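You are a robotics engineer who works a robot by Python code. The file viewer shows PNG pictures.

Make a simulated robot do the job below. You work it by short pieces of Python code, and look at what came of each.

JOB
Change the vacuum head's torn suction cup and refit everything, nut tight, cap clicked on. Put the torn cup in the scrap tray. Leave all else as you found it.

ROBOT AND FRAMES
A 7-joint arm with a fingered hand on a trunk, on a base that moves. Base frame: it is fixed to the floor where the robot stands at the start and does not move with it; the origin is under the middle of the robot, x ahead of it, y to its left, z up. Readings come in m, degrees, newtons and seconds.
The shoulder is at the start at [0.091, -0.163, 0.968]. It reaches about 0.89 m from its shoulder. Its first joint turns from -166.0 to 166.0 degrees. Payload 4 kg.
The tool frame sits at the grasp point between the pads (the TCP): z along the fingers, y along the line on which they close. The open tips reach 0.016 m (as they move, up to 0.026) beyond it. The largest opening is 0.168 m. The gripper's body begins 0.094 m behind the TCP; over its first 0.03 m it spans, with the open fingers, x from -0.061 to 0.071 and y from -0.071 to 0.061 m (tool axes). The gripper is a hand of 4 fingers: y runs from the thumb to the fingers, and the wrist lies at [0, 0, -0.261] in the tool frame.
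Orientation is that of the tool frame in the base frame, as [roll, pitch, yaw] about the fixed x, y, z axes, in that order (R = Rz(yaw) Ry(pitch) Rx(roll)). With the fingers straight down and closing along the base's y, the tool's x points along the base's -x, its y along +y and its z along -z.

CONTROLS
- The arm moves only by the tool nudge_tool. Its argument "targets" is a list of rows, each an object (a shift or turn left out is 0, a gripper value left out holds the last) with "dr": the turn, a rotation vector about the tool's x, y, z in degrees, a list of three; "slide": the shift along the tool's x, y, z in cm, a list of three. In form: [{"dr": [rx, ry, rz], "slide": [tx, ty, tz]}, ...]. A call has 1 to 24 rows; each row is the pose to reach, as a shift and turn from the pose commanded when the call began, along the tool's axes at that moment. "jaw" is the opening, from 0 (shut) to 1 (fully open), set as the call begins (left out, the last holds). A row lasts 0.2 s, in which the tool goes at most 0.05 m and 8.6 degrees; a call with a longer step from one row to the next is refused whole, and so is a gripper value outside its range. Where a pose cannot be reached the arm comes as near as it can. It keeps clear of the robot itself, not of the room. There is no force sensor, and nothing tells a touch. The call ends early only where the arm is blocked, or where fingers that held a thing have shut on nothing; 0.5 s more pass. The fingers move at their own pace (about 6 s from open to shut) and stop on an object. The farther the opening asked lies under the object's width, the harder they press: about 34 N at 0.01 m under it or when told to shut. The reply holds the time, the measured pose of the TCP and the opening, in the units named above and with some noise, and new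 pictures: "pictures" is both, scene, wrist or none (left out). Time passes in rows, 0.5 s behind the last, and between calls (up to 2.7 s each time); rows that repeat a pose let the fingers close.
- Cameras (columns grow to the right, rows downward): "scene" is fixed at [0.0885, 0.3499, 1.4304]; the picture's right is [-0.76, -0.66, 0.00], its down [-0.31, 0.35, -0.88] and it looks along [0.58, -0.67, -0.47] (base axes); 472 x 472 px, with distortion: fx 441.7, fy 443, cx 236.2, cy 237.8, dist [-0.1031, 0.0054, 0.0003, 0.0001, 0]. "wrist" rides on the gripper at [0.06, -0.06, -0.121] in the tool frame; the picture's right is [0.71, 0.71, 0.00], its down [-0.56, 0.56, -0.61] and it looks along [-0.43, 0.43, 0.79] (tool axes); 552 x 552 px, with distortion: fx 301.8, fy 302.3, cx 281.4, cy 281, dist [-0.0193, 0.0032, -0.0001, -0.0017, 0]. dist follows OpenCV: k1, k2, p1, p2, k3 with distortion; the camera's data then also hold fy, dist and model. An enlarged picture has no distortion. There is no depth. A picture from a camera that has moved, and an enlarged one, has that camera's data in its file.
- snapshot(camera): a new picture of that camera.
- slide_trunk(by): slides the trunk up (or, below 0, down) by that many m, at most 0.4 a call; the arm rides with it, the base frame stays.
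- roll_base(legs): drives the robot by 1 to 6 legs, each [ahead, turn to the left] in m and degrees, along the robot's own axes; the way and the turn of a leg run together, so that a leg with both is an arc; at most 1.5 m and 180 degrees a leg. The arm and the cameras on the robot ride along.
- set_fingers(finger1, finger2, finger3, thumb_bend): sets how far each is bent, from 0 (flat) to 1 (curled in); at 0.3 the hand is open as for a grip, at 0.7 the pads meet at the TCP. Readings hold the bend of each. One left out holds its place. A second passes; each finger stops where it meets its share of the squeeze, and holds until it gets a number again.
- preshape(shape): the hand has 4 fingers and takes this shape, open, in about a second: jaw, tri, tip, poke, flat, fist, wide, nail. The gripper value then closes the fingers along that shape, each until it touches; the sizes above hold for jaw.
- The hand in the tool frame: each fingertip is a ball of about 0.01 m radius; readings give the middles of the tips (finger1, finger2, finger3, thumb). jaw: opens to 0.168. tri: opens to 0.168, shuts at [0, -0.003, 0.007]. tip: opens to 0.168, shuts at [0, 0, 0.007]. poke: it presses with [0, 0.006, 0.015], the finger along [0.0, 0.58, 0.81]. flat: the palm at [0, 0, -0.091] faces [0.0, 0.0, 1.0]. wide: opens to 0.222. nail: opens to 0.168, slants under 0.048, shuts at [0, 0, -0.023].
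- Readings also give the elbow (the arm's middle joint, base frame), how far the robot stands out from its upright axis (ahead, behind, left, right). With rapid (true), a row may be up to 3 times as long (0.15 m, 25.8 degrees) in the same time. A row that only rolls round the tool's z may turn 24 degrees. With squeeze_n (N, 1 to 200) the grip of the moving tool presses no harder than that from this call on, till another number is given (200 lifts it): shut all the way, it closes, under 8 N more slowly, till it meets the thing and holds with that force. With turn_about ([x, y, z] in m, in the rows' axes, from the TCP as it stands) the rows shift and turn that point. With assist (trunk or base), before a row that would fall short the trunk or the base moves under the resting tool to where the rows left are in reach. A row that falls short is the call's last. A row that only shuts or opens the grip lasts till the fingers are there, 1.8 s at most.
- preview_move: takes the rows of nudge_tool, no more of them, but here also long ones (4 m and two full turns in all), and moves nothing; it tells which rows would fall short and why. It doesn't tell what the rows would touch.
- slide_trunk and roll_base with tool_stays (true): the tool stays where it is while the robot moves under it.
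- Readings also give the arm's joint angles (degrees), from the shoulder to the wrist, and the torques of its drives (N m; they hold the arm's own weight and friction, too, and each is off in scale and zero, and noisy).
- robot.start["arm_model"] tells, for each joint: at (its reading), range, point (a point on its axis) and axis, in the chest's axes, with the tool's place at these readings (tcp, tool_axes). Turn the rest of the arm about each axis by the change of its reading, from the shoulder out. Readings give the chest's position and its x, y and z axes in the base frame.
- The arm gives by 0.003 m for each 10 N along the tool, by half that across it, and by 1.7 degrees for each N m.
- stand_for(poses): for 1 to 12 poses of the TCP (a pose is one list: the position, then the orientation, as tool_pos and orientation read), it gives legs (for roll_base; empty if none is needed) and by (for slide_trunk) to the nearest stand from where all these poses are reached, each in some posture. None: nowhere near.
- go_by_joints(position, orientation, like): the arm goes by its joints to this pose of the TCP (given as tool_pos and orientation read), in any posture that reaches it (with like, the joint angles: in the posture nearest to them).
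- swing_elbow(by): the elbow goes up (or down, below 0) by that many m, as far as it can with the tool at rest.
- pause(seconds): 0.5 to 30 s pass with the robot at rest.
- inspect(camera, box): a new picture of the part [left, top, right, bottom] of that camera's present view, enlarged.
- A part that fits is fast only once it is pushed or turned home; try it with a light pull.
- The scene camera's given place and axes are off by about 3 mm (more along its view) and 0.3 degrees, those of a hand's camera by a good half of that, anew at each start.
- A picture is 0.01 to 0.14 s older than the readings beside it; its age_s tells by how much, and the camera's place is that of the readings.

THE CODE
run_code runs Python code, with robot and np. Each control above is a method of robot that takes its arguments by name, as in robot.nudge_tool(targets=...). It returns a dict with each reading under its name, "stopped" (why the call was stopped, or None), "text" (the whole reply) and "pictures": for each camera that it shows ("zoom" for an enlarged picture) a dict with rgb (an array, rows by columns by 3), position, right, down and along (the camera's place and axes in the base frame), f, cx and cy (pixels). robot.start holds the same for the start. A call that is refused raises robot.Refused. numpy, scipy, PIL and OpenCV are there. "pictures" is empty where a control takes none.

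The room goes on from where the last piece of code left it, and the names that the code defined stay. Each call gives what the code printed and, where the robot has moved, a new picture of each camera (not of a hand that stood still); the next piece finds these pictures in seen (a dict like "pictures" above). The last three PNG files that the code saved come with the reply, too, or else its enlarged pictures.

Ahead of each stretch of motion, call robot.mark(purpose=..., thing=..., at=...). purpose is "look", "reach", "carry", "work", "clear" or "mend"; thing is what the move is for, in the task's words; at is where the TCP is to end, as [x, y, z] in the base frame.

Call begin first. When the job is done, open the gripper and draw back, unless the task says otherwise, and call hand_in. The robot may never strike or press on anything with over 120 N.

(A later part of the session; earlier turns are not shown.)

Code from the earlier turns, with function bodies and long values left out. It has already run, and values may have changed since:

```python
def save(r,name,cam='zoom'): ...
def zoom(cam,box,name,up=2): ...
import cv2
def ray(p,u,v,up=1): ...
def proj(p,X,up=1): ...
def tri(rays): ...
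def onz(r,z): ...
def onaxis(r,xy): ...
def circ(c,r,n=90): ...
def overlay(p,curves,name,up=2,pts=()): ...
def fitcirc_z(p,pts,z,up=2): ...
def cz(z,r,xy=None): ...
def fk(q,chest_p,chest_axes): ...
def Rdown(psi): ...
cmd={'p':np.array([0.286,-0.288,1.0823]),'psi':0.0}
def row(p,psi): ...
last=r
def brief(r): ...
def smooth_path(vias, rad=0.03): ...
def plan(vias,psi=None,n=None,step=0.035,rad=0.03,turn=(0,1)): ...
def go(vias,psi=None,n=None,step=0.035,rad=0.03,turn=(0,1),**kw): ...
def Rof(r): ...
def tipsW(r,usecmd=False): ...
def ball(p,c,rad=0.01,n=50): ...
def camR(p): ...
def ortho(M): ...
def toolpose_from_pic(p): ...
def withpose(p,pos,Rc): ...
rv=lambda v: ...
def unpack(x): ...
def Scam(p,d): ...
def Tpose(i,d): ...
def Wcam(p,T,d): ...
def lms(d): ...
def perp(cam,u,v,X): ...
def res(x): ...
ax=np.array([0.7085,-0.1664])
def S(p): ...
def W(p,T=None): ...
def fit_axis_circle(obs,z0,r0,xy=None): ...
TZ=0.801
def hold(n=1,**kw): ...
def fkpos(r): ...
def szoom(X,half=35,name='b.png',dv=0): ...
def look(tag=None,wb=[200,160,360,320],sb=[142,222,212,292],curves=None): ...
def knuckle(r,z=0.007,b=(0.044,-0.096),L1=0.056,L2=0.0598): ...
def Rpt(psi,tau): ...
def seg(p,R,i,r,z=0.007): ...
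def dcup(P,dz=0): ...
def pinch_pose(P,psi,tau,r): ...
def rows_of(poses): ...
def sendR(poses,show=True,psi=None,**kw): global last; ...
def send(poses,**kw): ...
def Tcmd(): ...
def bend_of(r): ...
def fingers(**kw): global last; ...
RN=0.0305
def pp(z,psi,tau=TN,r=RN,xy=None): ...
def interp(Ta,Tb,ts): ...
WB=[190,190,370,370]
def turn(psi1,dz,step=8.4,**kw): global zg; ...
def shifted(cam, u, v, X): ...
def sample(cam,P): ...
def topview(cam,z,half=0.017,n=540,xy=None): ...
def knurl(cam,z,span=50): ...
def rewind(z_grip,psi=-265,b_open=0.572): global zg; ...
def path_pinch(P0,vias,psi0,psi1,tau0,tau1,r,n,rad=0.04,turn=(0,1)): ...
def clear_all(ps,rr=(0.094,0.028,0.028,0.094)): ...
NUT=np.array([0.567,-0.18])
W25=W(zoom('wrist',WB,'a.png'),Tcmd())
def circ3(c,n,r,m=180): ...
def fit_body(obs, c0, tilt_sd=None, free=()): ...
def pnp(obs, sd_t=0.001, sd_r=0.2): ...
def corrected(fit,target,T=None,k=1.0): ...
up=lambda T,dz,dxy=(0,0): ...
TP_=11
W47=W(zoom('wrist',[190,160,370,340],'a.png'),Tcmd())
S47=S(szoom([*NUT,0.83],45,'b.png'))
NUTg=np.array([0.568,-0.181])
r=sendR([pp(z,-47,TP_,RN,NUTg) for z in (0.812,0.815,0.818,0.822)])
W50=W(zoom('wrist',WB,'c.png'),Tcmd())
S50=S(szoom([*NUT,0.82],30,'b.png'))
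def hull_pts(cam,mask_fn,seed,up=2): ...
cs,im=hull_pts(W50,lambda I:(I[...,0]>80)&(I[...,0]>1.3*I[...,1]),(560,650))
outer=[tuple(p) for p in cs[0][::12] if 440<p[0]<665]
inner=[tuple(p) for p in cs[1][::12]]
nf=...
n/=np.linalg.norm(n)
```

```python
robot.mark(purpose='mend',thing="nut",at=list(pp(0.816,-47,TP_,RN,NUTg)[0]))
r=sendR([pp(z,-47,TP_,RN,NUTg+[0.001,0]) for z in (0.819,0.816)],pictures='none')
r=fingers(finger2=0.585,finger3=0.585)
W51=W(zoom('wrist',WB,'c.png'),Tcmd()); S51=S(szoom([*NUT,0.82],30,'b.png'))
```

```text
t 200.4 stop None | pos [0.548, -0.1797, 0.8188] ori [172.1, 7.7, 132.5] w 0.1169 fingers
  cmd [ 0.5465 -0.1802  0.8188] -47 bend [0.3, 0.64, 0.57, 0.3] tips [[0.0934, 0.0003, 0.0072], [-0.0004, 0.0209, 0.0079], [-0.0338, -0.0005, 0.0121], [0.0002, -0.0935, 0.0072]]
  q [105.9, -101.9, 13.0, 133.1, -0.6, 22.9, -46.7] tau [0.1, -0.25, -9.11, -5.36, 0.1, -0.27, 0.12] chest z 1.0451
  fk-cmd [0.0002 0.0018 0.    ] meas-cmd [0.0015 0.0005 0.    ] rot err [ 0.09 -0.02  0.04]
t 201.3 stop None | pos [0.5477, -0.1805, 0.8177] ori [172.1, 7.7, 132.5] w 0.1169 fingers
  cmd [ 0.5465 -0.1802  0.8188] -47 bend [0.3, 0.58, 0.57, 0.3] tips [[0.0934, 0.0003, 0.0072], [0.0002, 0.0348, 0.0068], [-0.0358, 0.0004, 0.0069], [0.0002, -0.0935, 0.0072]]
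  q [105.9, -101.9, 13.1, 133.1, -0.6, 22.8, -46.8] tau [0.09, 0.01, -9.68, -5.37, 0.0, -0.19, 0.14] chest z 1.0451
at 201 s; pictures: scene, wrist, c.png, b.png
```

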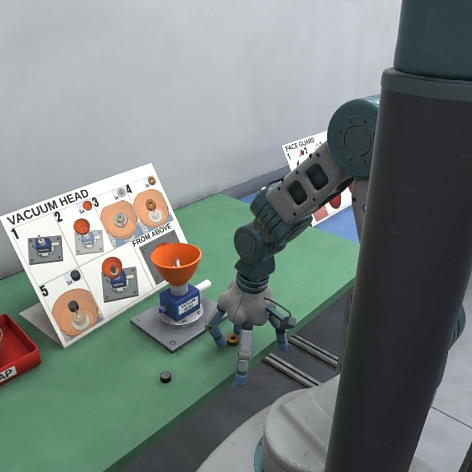

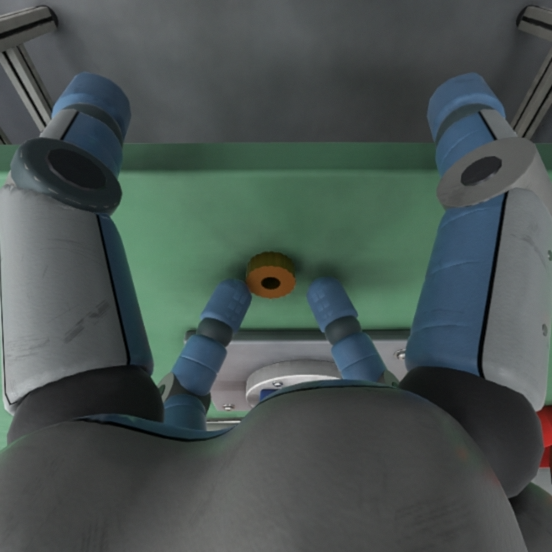

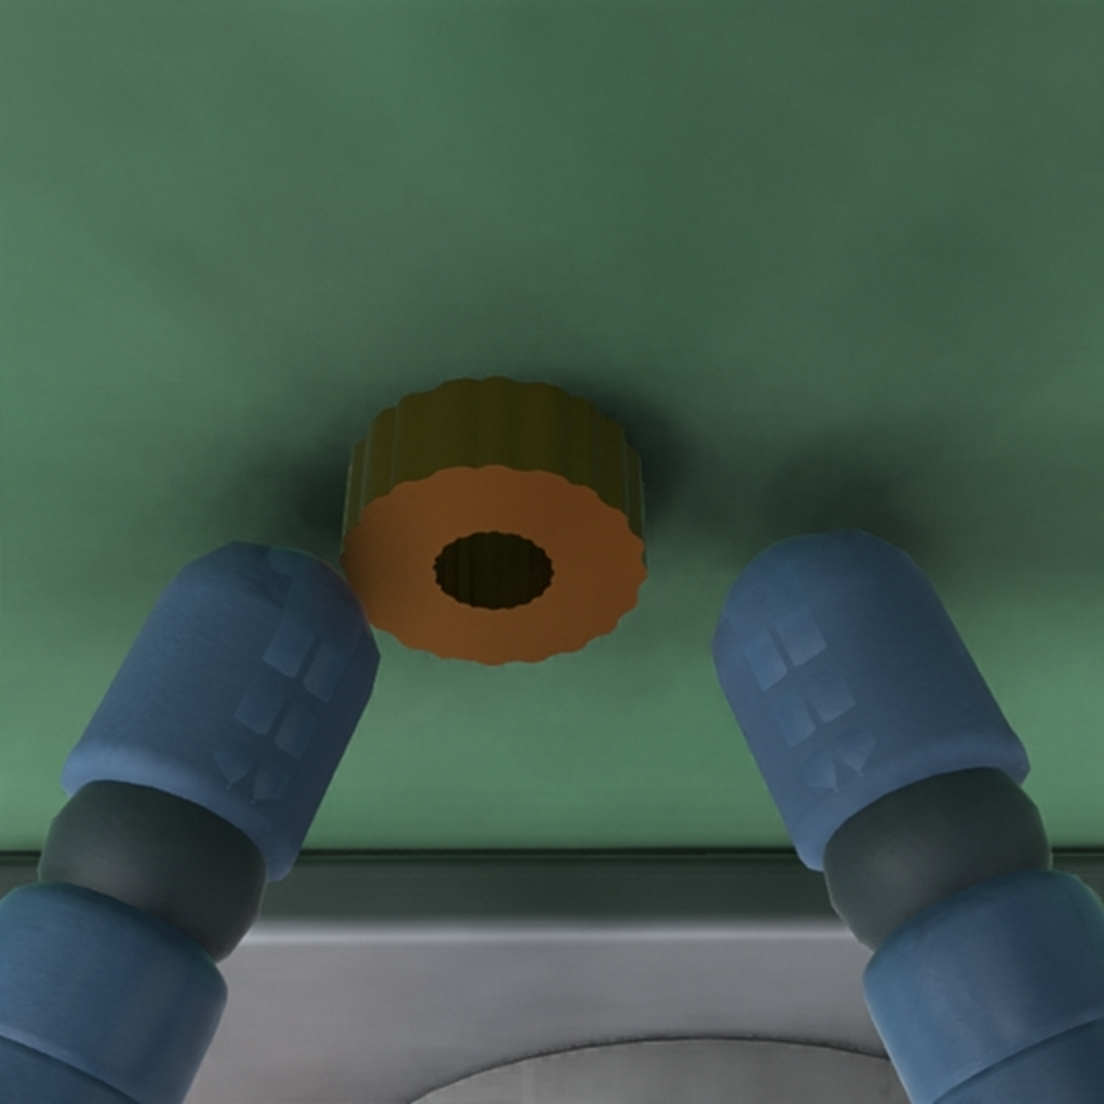

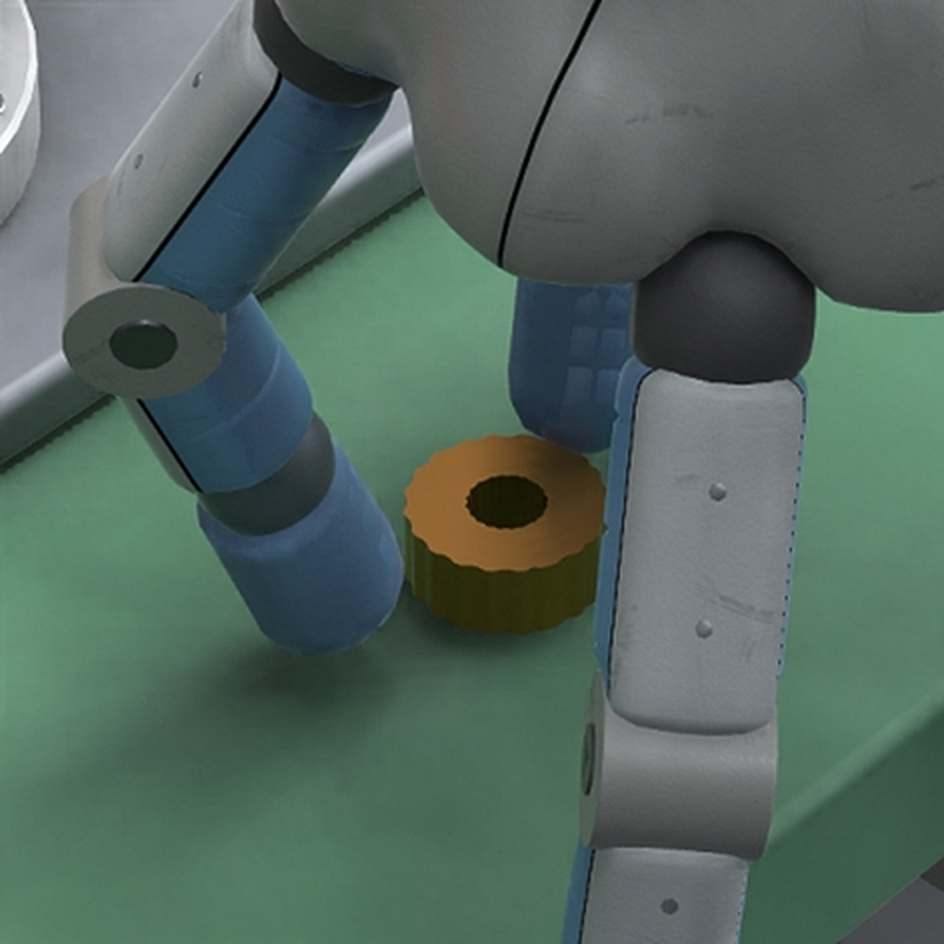

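```python
a=onz(ray(W51,493,570,2),TZ+0.011); b=onz(ray(S51,506,502,2),TZ+0.011); print(a,b)
NUTg=a[:2]
Tt=(np.r_[NUTg,0.845],Rdown(0))
ps=[up(Tcmd(),0.006)]+interp(up(Tcmd(),0.016),Tt,np.linspace(0,1,7)[1:])
pv=robot.preview_move(targets=rows_of(ps+[up(Tt,-0.029)]))['text']; print(pv); assert pv.startswith('every')
robot.mark(purpose='reach',thing="nut",at=[*NUTg,0.817])
r=sendR(ps,psi=0,pictures='none')
r=fingers(finger1=0.61,finger2=0.61,finger3=0.61,thumb_bend=0.61)
r=send([([*NUTg,z],0) for z in (0.844,0.842,0.839,0.836,0.833,0.832)],jaw=0.22)
W52=W(zoom('wrist',[200,160,360,320],'a.png'),Tcmd()); S52=S(szoom([*NUT,0.83],35,'b.png'))
overlay(W52,[cz(TZ+0.011,0.0054,NUTg),cz(TZ+0.011,0.0138,NUTg)],'a.png')
```

```text
[ 0.5672 -0.1862  0.812 ] [ 0.5681 -0.185   0.812 ]
every row is in reach
fingertips at the last pose, as now bent (base frame): [[0.475, -0.186, 0.809], [0.568, -0.151, 0.809], [0.604, -0.186, 0.809], [0.568, -0.279, 0.809]]
t 203.2 stop None | pos [0.5676, -0.1858, 0.843] ori [179.8, 0.1, -179.7] w 0.1169 fingers
  cmd [ 0.5672 -0.1862  0.845 ] 0 bend [0.3, 0.58, 0.58, 0.3] tips [[0.0934, 0.0003, 0.0072], [0.0002, 0.0348, 0.0068], [-0.0346, 0.0004, 0.0067], [0.0002, -0.0935, 0.0072]]
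  q [99.8, -95.8, 17.0, 118.8, -0.3, 44.2, -94.0] tau [-0.19, 0.1, -11.32, -5.58, -0.03, -0.05, 0.16] chest z 1.0455
  fk-cmd [-0.0002  0.0017 -0.0004] meas-cmd [ 0.0004  0.0004 -0.002 ] rot err [ 0.2 -0.1  0.3]
t 204.4 stop None | pos [0.5675, -0.1857, 0.843] ori [179.8, 0.1, -180.0] w 0.034 fingers
  cmd [ 0.5672 -0.1862  0.845 ] 0 bend [0.55, 0.61, 0.61, 0.61] tips [[0.0393, 0.0002, 0.011], [-0.0003, 0.0274, 0.0074], [-0.0283, 0.0001, 0.0074], [0.0004, -0.0295, 0.0069]]
  q [99.8, -95.8, 16.9, 118.9, -0.3, 44.1, -93.8] tau [0.11, -0.17, -10.86, -6.03, 0.07, -0.01, 0.13] chest z 1.0454
t 206.0 stop None | pos [0.5684, -0.1862, 0.8323] ori [179.8, 0.1, -180.0] w 0.0369 jaw
  cmd [ 0.5672 -0.1862  0.832 ] 0.0 bend [0.61, 0.61, 0.61, 0.61] tips [[0.0279, -0.0007, 0.0079], [-0.0003, 0.0274, 0.0074], [-0.0283, 0.0001, 0.0074], [0.0001, -0.0286, 0.0069]]
  q [99.6, -95.5, 18.7, 119.6, -0.3, 41.6, -93.9] tau [0.23, -0.07, -10.84, -5.46, 0.07, -0.05, 0.08] chest z 1.0454
  fk-cmd [-0.0003  0.0012 -0.0005] meas-cmd [0.0012 0.     0.0003] rot err [ 0.2 -0.1  0. ]
at 206 s; pictures: scene, wrist, b.png, a.png
```

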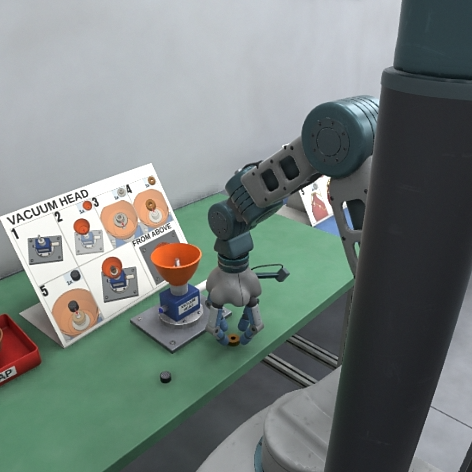

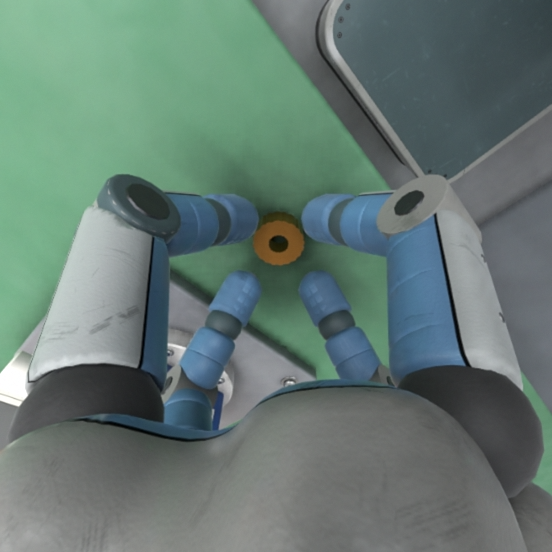

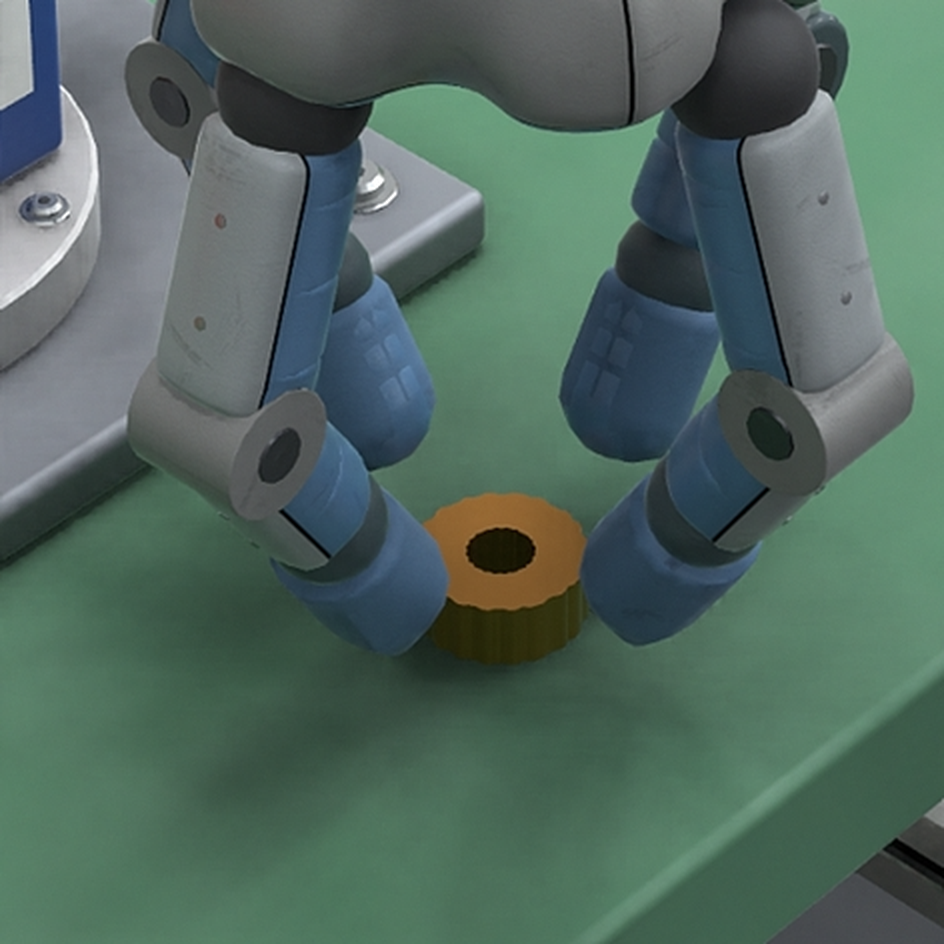

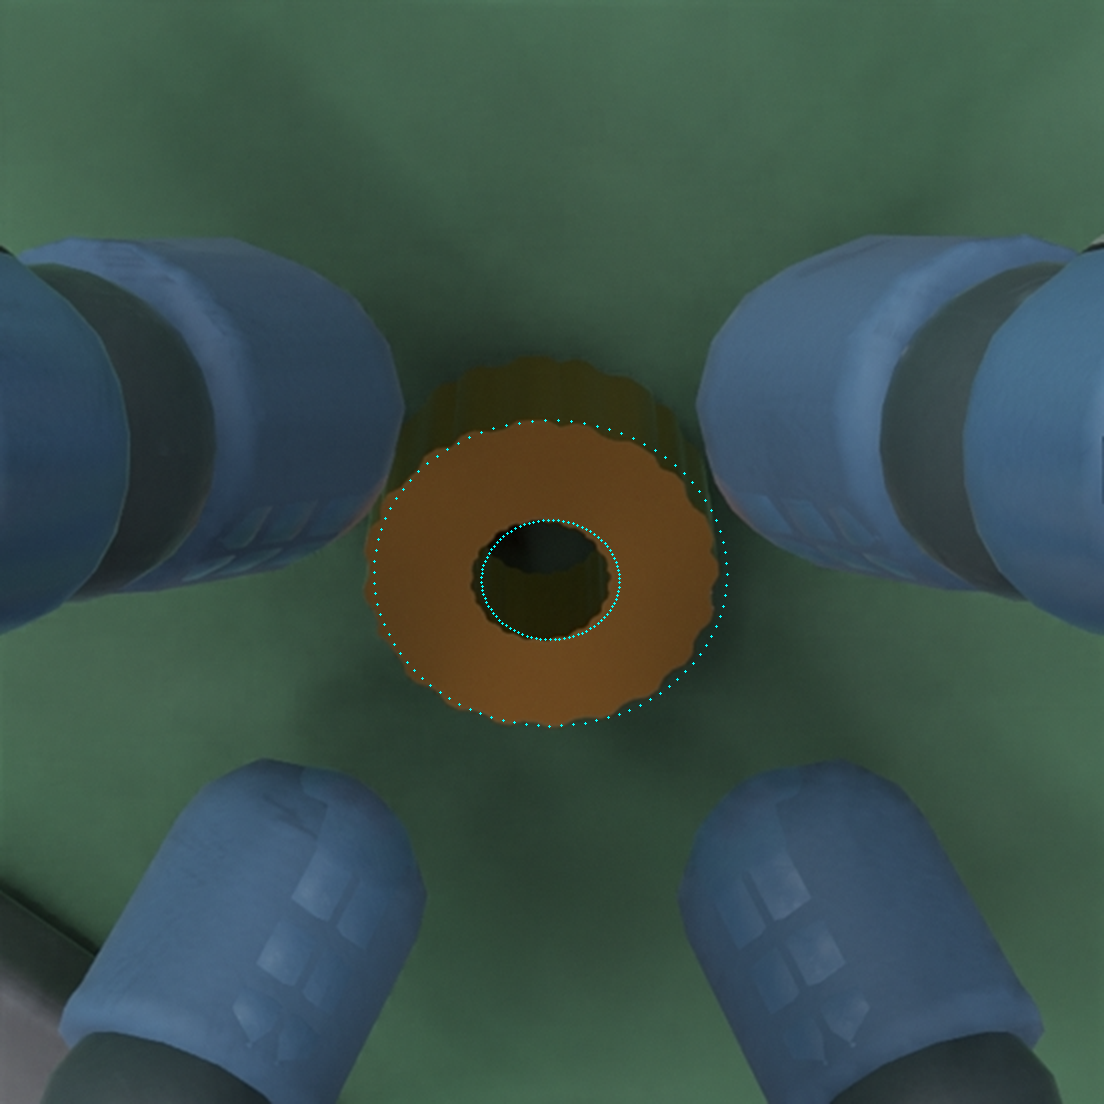

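```python
NUTg=NUTg+[0.0005,-0.0005]
r=send([([*NUTg,z],0) for z in (0.826,0.820,0.8168)],pictures='none')
robot.mark(purpose='work',thing="nut",at=[*NUTg,0.8168])
r=hold(1,jaw=0.0,squeeze_n=14)
W53=W(zoom('wrist',[200,160,360,320],'a.png'),Tcmd()); S53=S(szoom([*NUT,0.83],35,'b.png'))
```

```text
t 206.9 stop None | pos [0.5667, -0.1869, 0.8181] ori [179.8, 0.1, -180.0] w 0.0368 jaw
  cmd [ 0.5677 -0.1867  0.8168] 0.0 bend [0.61, 0.61, 0.61, 0.61] tips [[0.0279, -0.0007, 0.0079], [-0.0003, 0.0274, 0.0074], [-0.0283, 0.0001, 0.0074], [0.0001, -0.0286, 0.0069]]
  q [99.2, -95.1, 20.8, 120.0, -0.2, 39.1, -94.0] tau [-0.52, 0.29, -9.51, -5.31, 0.07, -0.06, 0.09] chest z 1.0456
  fk-cmd [0.0001 0.0011 0.0013] meas-cmd [-0.001  -0.0002  0.0013] rot err [ 0.2 -0.1  0. ]
t 208.2 stop None | pos [0.569, -0.1854, 0.8179] ori [179.8, 0.1, -179.9] w 0.0237 jaw
  cmd [ 0.5677 -0.1867  0.8168] 0.0 bend [0.66, 0.65, 0.65, 0.64] tips [[0.0193, 0.0002, 0.0062], [0.0009, 0.0208, 0.0056], [-0.0201, 0.0003, 0.0063], [-0.0004, -0.0194, 0.0067]]
  q [99.2, -95.1, 20.8, 120.0, -0.2, 39.0, -94.0] tau [0.75, 0.35, -10.07, -4.78, 0.17, -0.09, 0.11] chest z 1.0454
  fk-cmd [0.0008 0.0011 0.001 ] meas-cmd [0.0013 0.0013 0.0011] rot err [ 0.2 -0.1  0.1]
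at 208 s; pictures: scene, wrist, a.png, b.png
```

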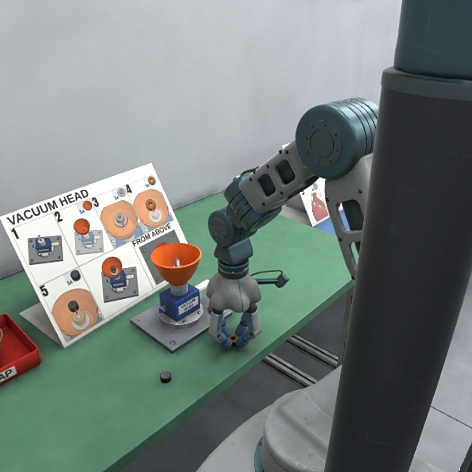

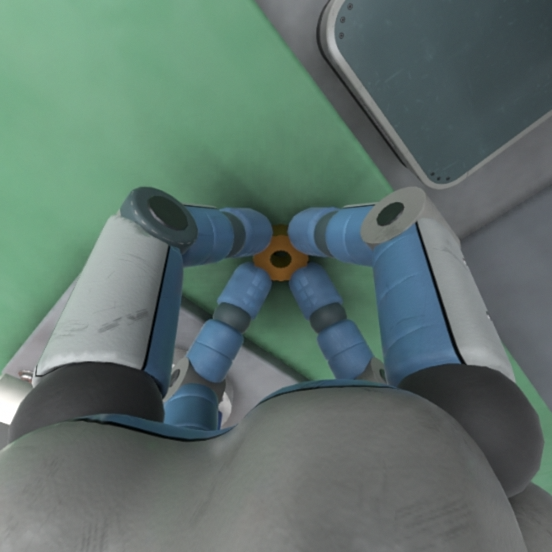

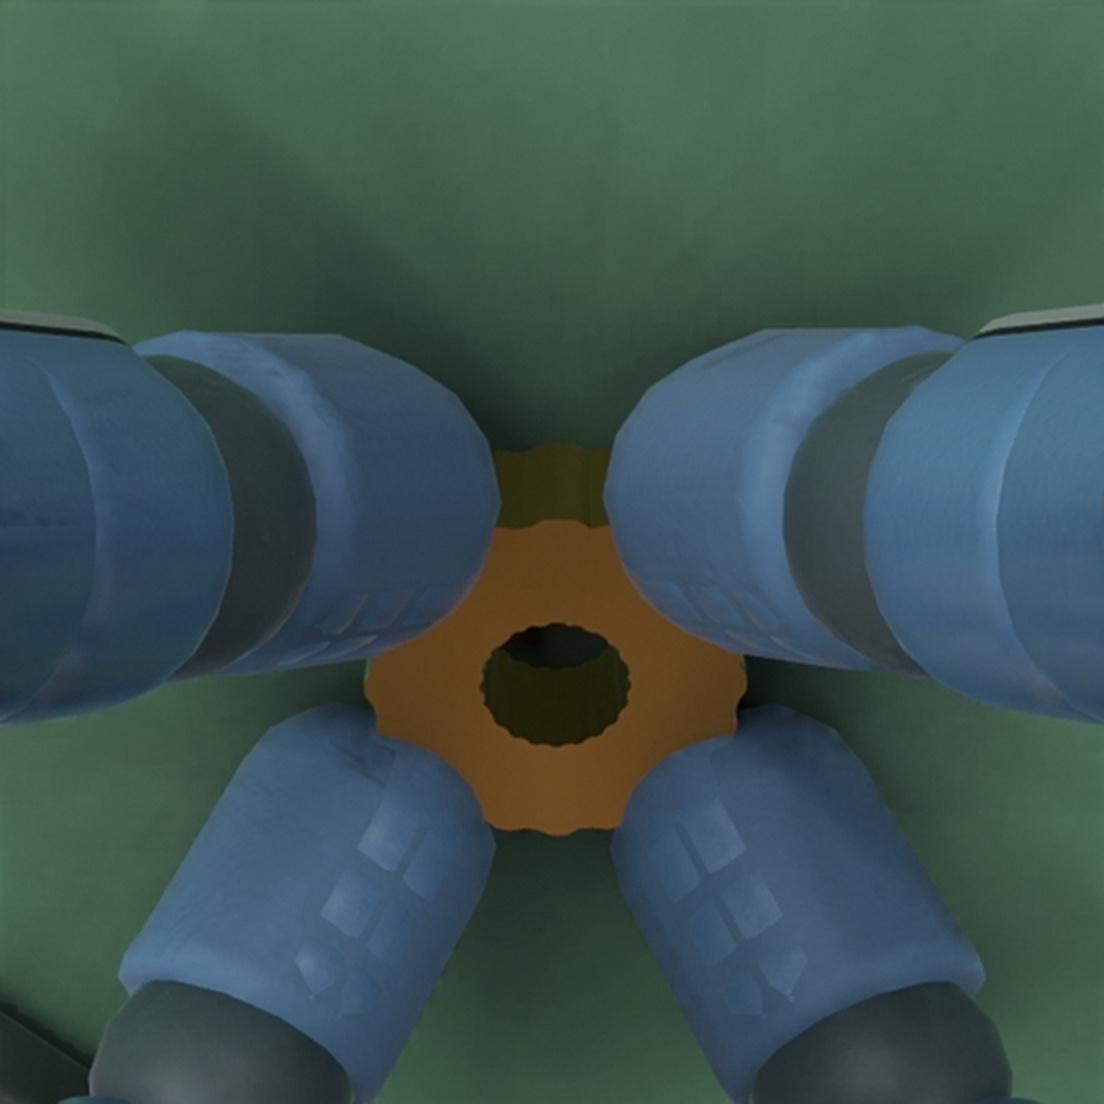

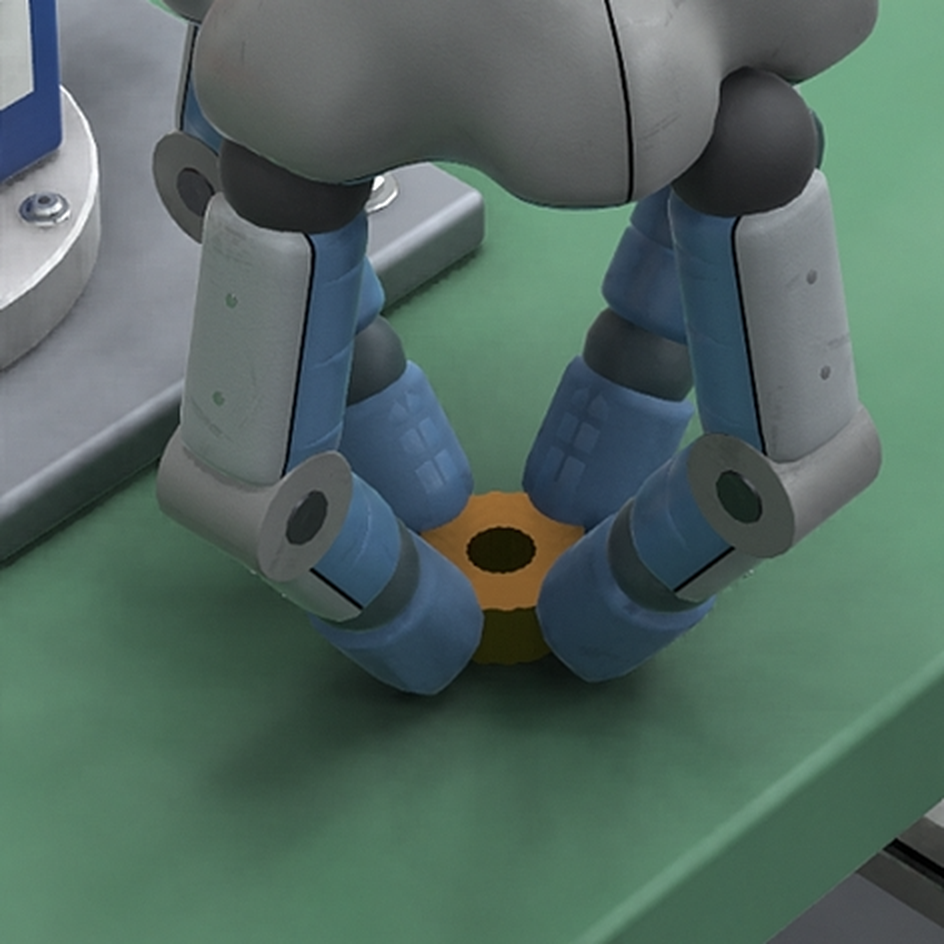

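```python
robot.mark(purpose='carry',thing="nut",at=[*ax,0.962])
r=send([([*NUTg,z],0) for z in (0.820,0.826,0.832)])
W54=W(zoom('wrist',[200,160,360,320],'a.png'),Tcmd()); S54=S(szoom([*NUT,0.83],35,'b.png'))
```

```text
t 209.2 stop None | pos [0.5686, -0.1875, 0.8313] ori [179.9, 0.1, -180.0] w 0.0237 jaw
  cmd [ 0.5677 -0.1867  0.832 ] 0.0 bend [0.66, 0.65, 0.65, 0.64] tips [[0.0193, 0.0002, 0.0062], [0.0009, 0.0208, 0.0056], [-0.0201, 0.0003, 0.0063], [-0.0004, -0.0194, 0.0067]]
  q [99.0, -95.0, 18.4, 119.9, -0.1, 41.5, -93.9] tau [-0.31, -0.09, -10.87, -6.09, 0.01, 0.02, 0.11] chest z 1.0454
  fk-cmd [-0.      0.0011  0.0002] meas-cmd [ 0.0009 -0.0008 -0.0007] rot err [ 0.1 -0.1  0. ]
at 209 s; pictures: scene, wrist, a.png, b.png
```

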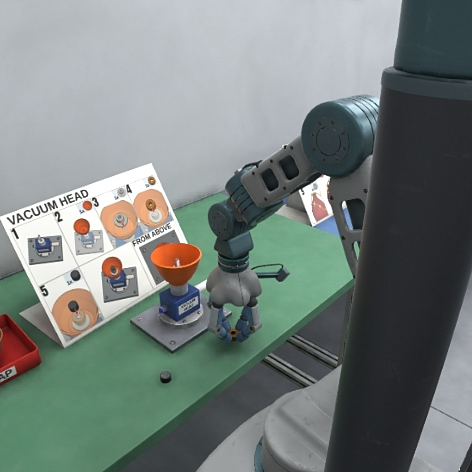

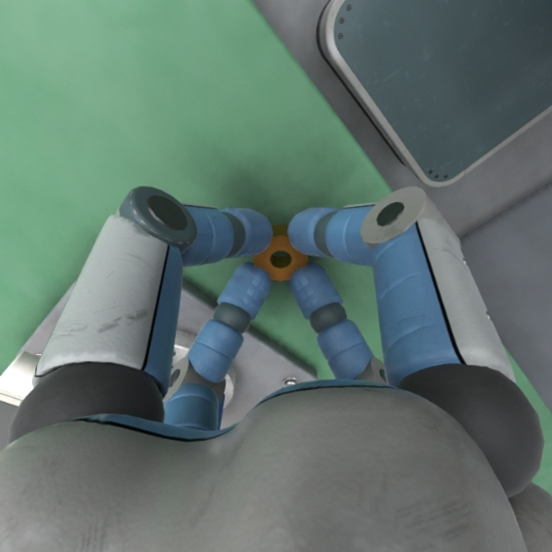

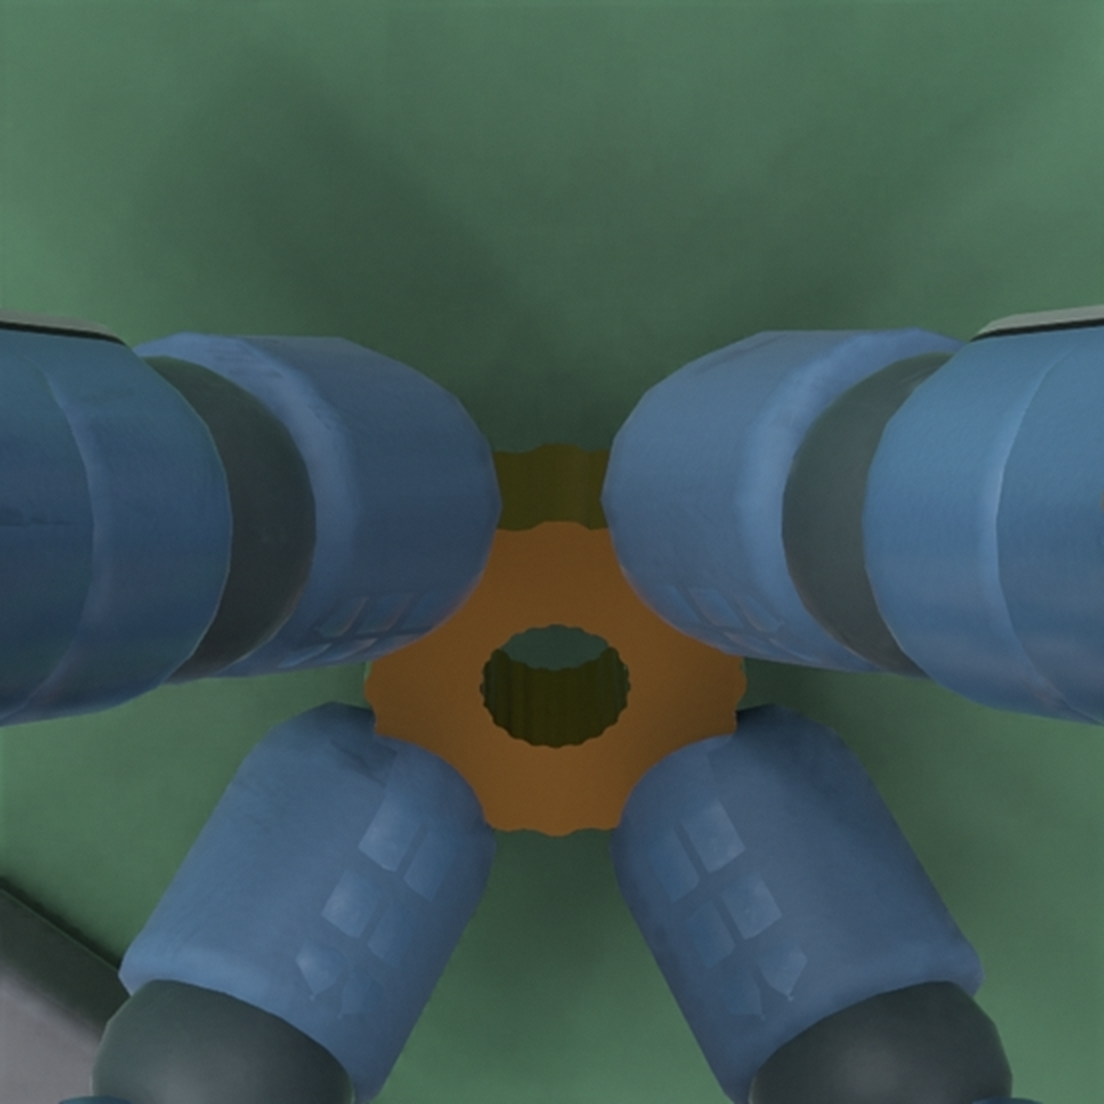

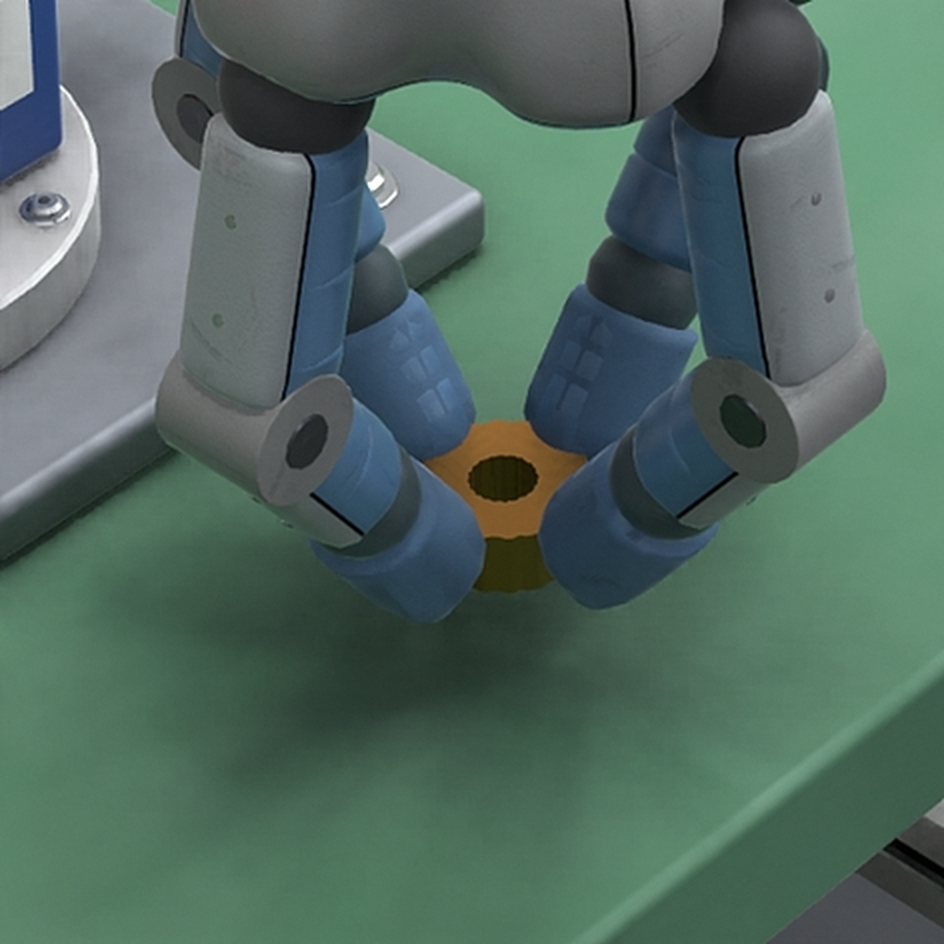

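```python
axn=ax+np.array([-0.0003,-0.0003])
ps=plan([[*NUTg,1.0],[*axn,1.02],[*axn,0.982]],n=14,rad=0.045)
pv=robot.preview_move(targets=rows_of([(p,Rdown(s)) for p,s in ps]))['text']; print(pv,clear_all([(p,Rdown(s)) for p,s in ps],(0.02,)*4)); assert pv.startswith('every')
r=send(ps)
W55,S55=look(wb=[220,190,340,310],sb=[155,232,200,277])
W55b=W(zoom('wrist',[130,0,430,300],'c.png'),Tcmd())
```

```text
every row is in reach
fingertips at the last pose, as now bent (base frame): [[0.69, -0.167, 0.976], [0.709, -0.146, 0.976], [0.729, -0.167, 0.976], [0.709, -0.186, 0.976]] [np.float64(0.0266), np.float64(0.0271), np.float64(0.0271), np.float64(0.0266)]
t 212.2 stop None | pos [0.7077, -0.1683, 0.9808] ori [179.9, 0.0, -180.0] w 0.0236 jaw
  cmd [ 0.7082 -0.1667  0.982 ] 0.0 bend [0.66, 0.65, 0.65, 0.65] tips [[0.0193, 0.0002, 0.0062], [-0.0003, 0.0198, 0.0059], [-0.0201, 0.0003, 0.0063], [-0.0004, -0.0194, 0.0067]]
  q [77.9, -77.1, 20.9, 83.1, -0.5, 76.1, -90.3] tau [-0.03, -0.36, -12.74, -7.08, 0.11, -0.04, 0.12] chest z 1.0447
  fk-cmd [-0.0008  0.0011 -0.0004] meas-cmd [-0.0005 -0.0016 -0.0012] rot err [0.1 0.  0. ]
at 212 s; pictures: scene, wrist, a.png, b.png, c.png
```

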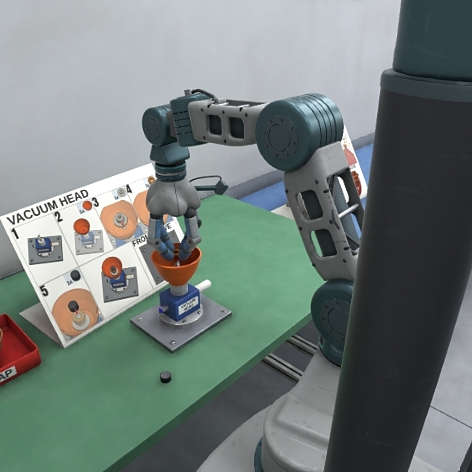

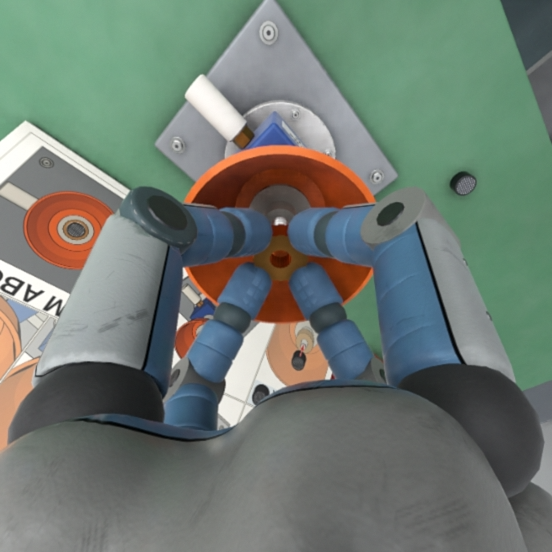

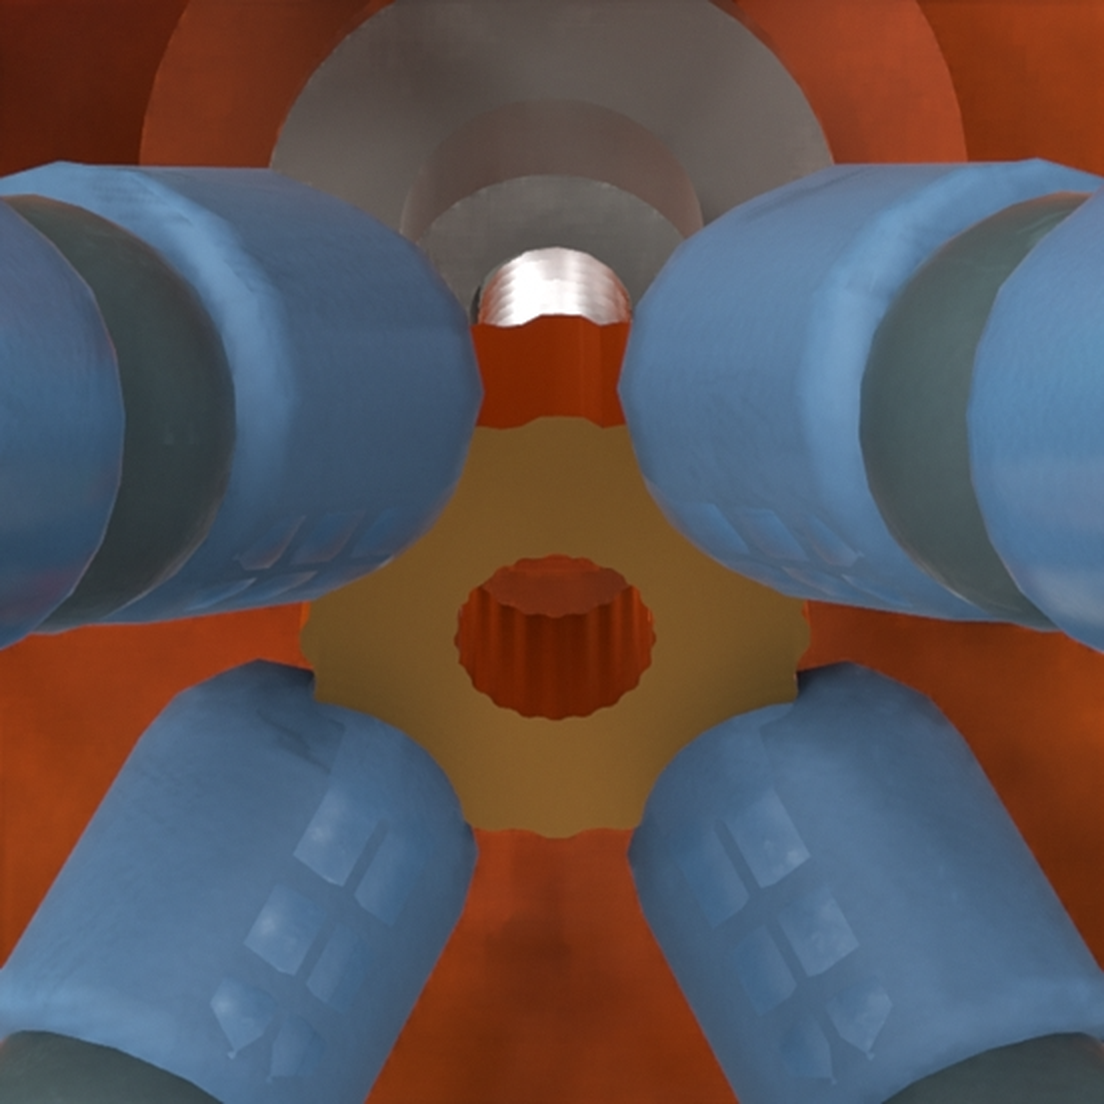

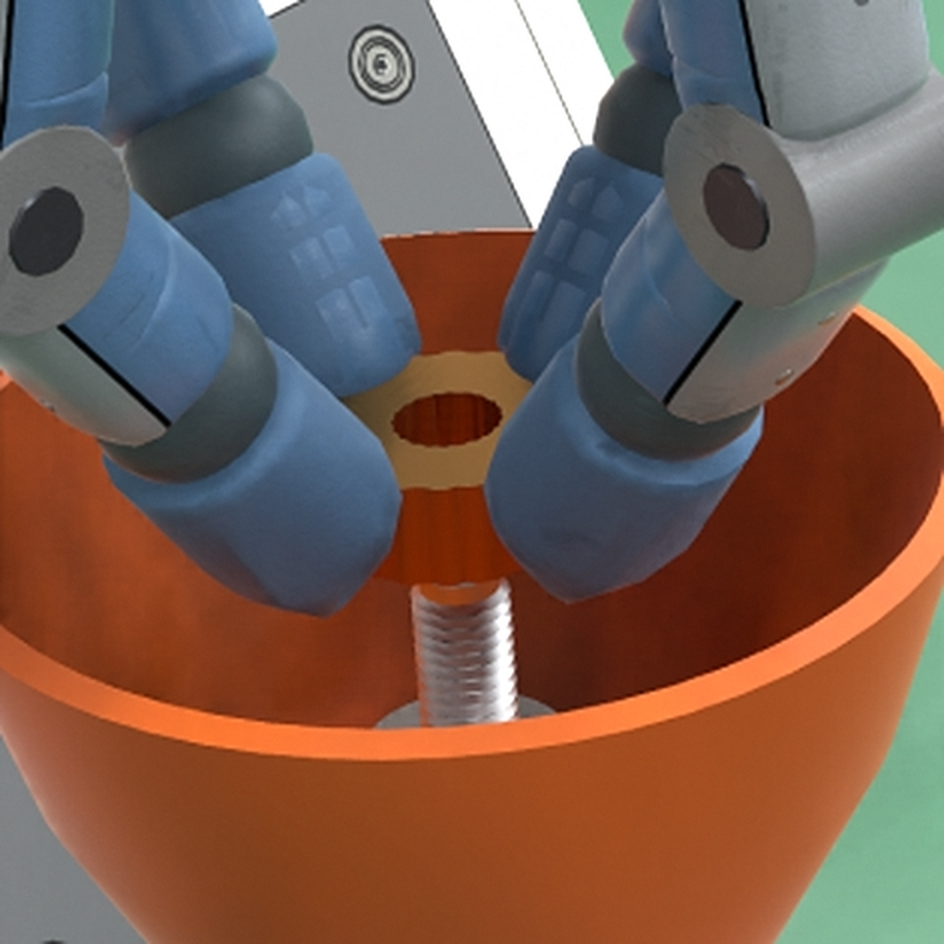

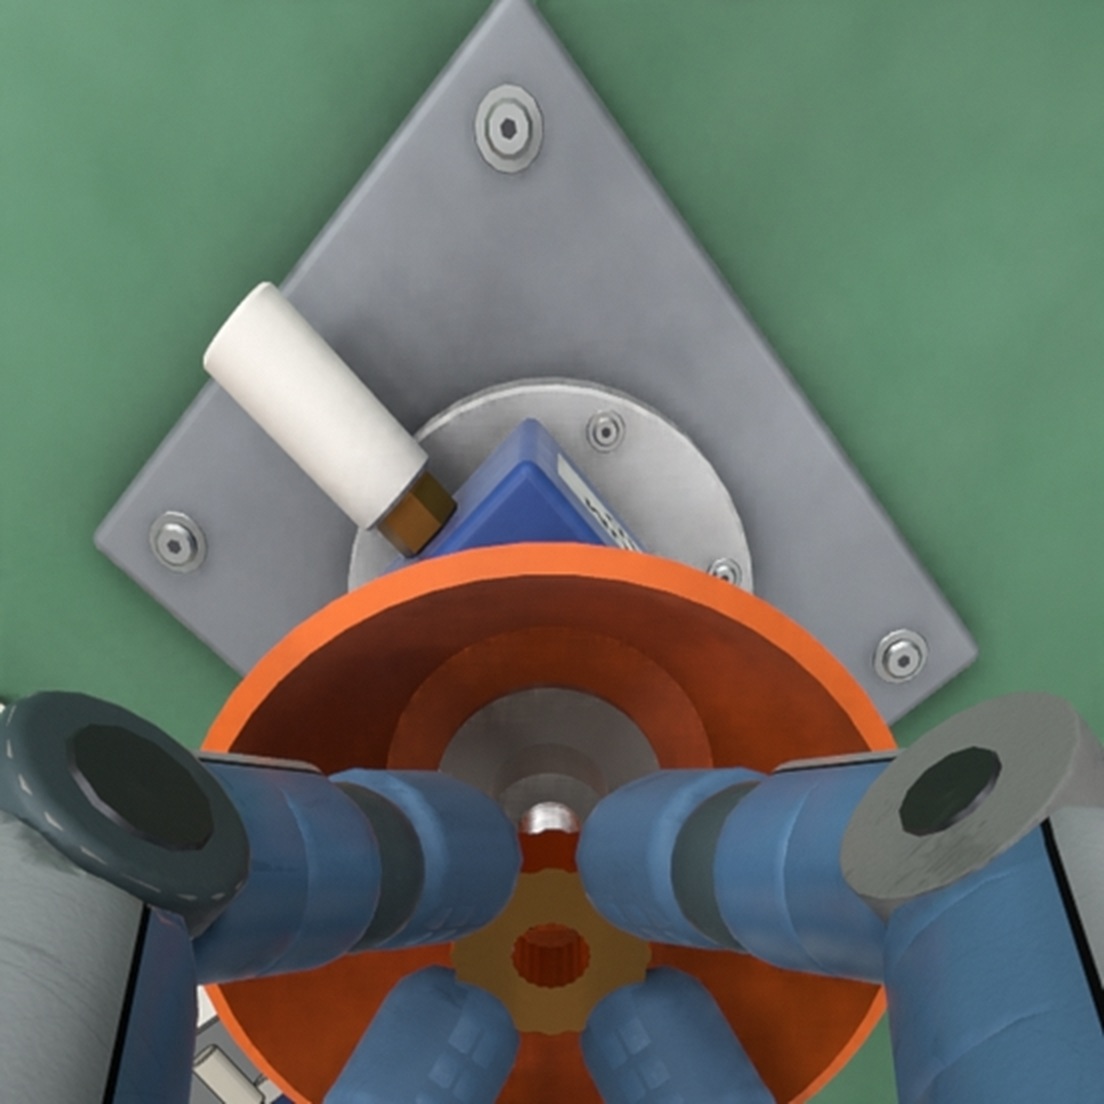

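```python
print(tri([ray(W55,555,637,2),ray(S55,447,419,2)]))
r=send([([*axn,z],0) for z in (0.979,0.976,0.973,0.970,0.966,0.963,0.961,0.9597)])
W56,S56=look(wb=[220,190,340,310],sb=[155,232,200,277])
```

```text
(array([ 0.7082, -0.1663,  0.976 ]), [0.0, 0.0])
t 214.0 stop None | pos [0.7071, -0.1669, 0.9608] ori [179.9, 0.1, -180.0] w 0.0236 jaw
  cmd [ 0.7082 -0.1667  0.9597] 0.0 bend [0.66, 0.65, 0.65, 0.65] tips [[0.0193, 0.0002, 0.0062], [-0.0003, 0.0198, 0.0059], [-0.0201, 0.0003, 0.0063], [-0.0004, -0.0194, 0.0067]]
  q [78.6, -78.0, 22.0, 85.7, -0.4, 72.2, -90.3] tau [0.12, -0.18, -12.21, -6.52, -0.03, -0.07, 0.11] chest z 1.0448
  fk-cmd [-0.0005  0.0019  0.0012] meas-cmd [-0.0011 -0.0002  0.0011] rot err [ 0.1 -0.1  0. ]
at 214 s; pictures: scene, wrist, a.png, b.png
```

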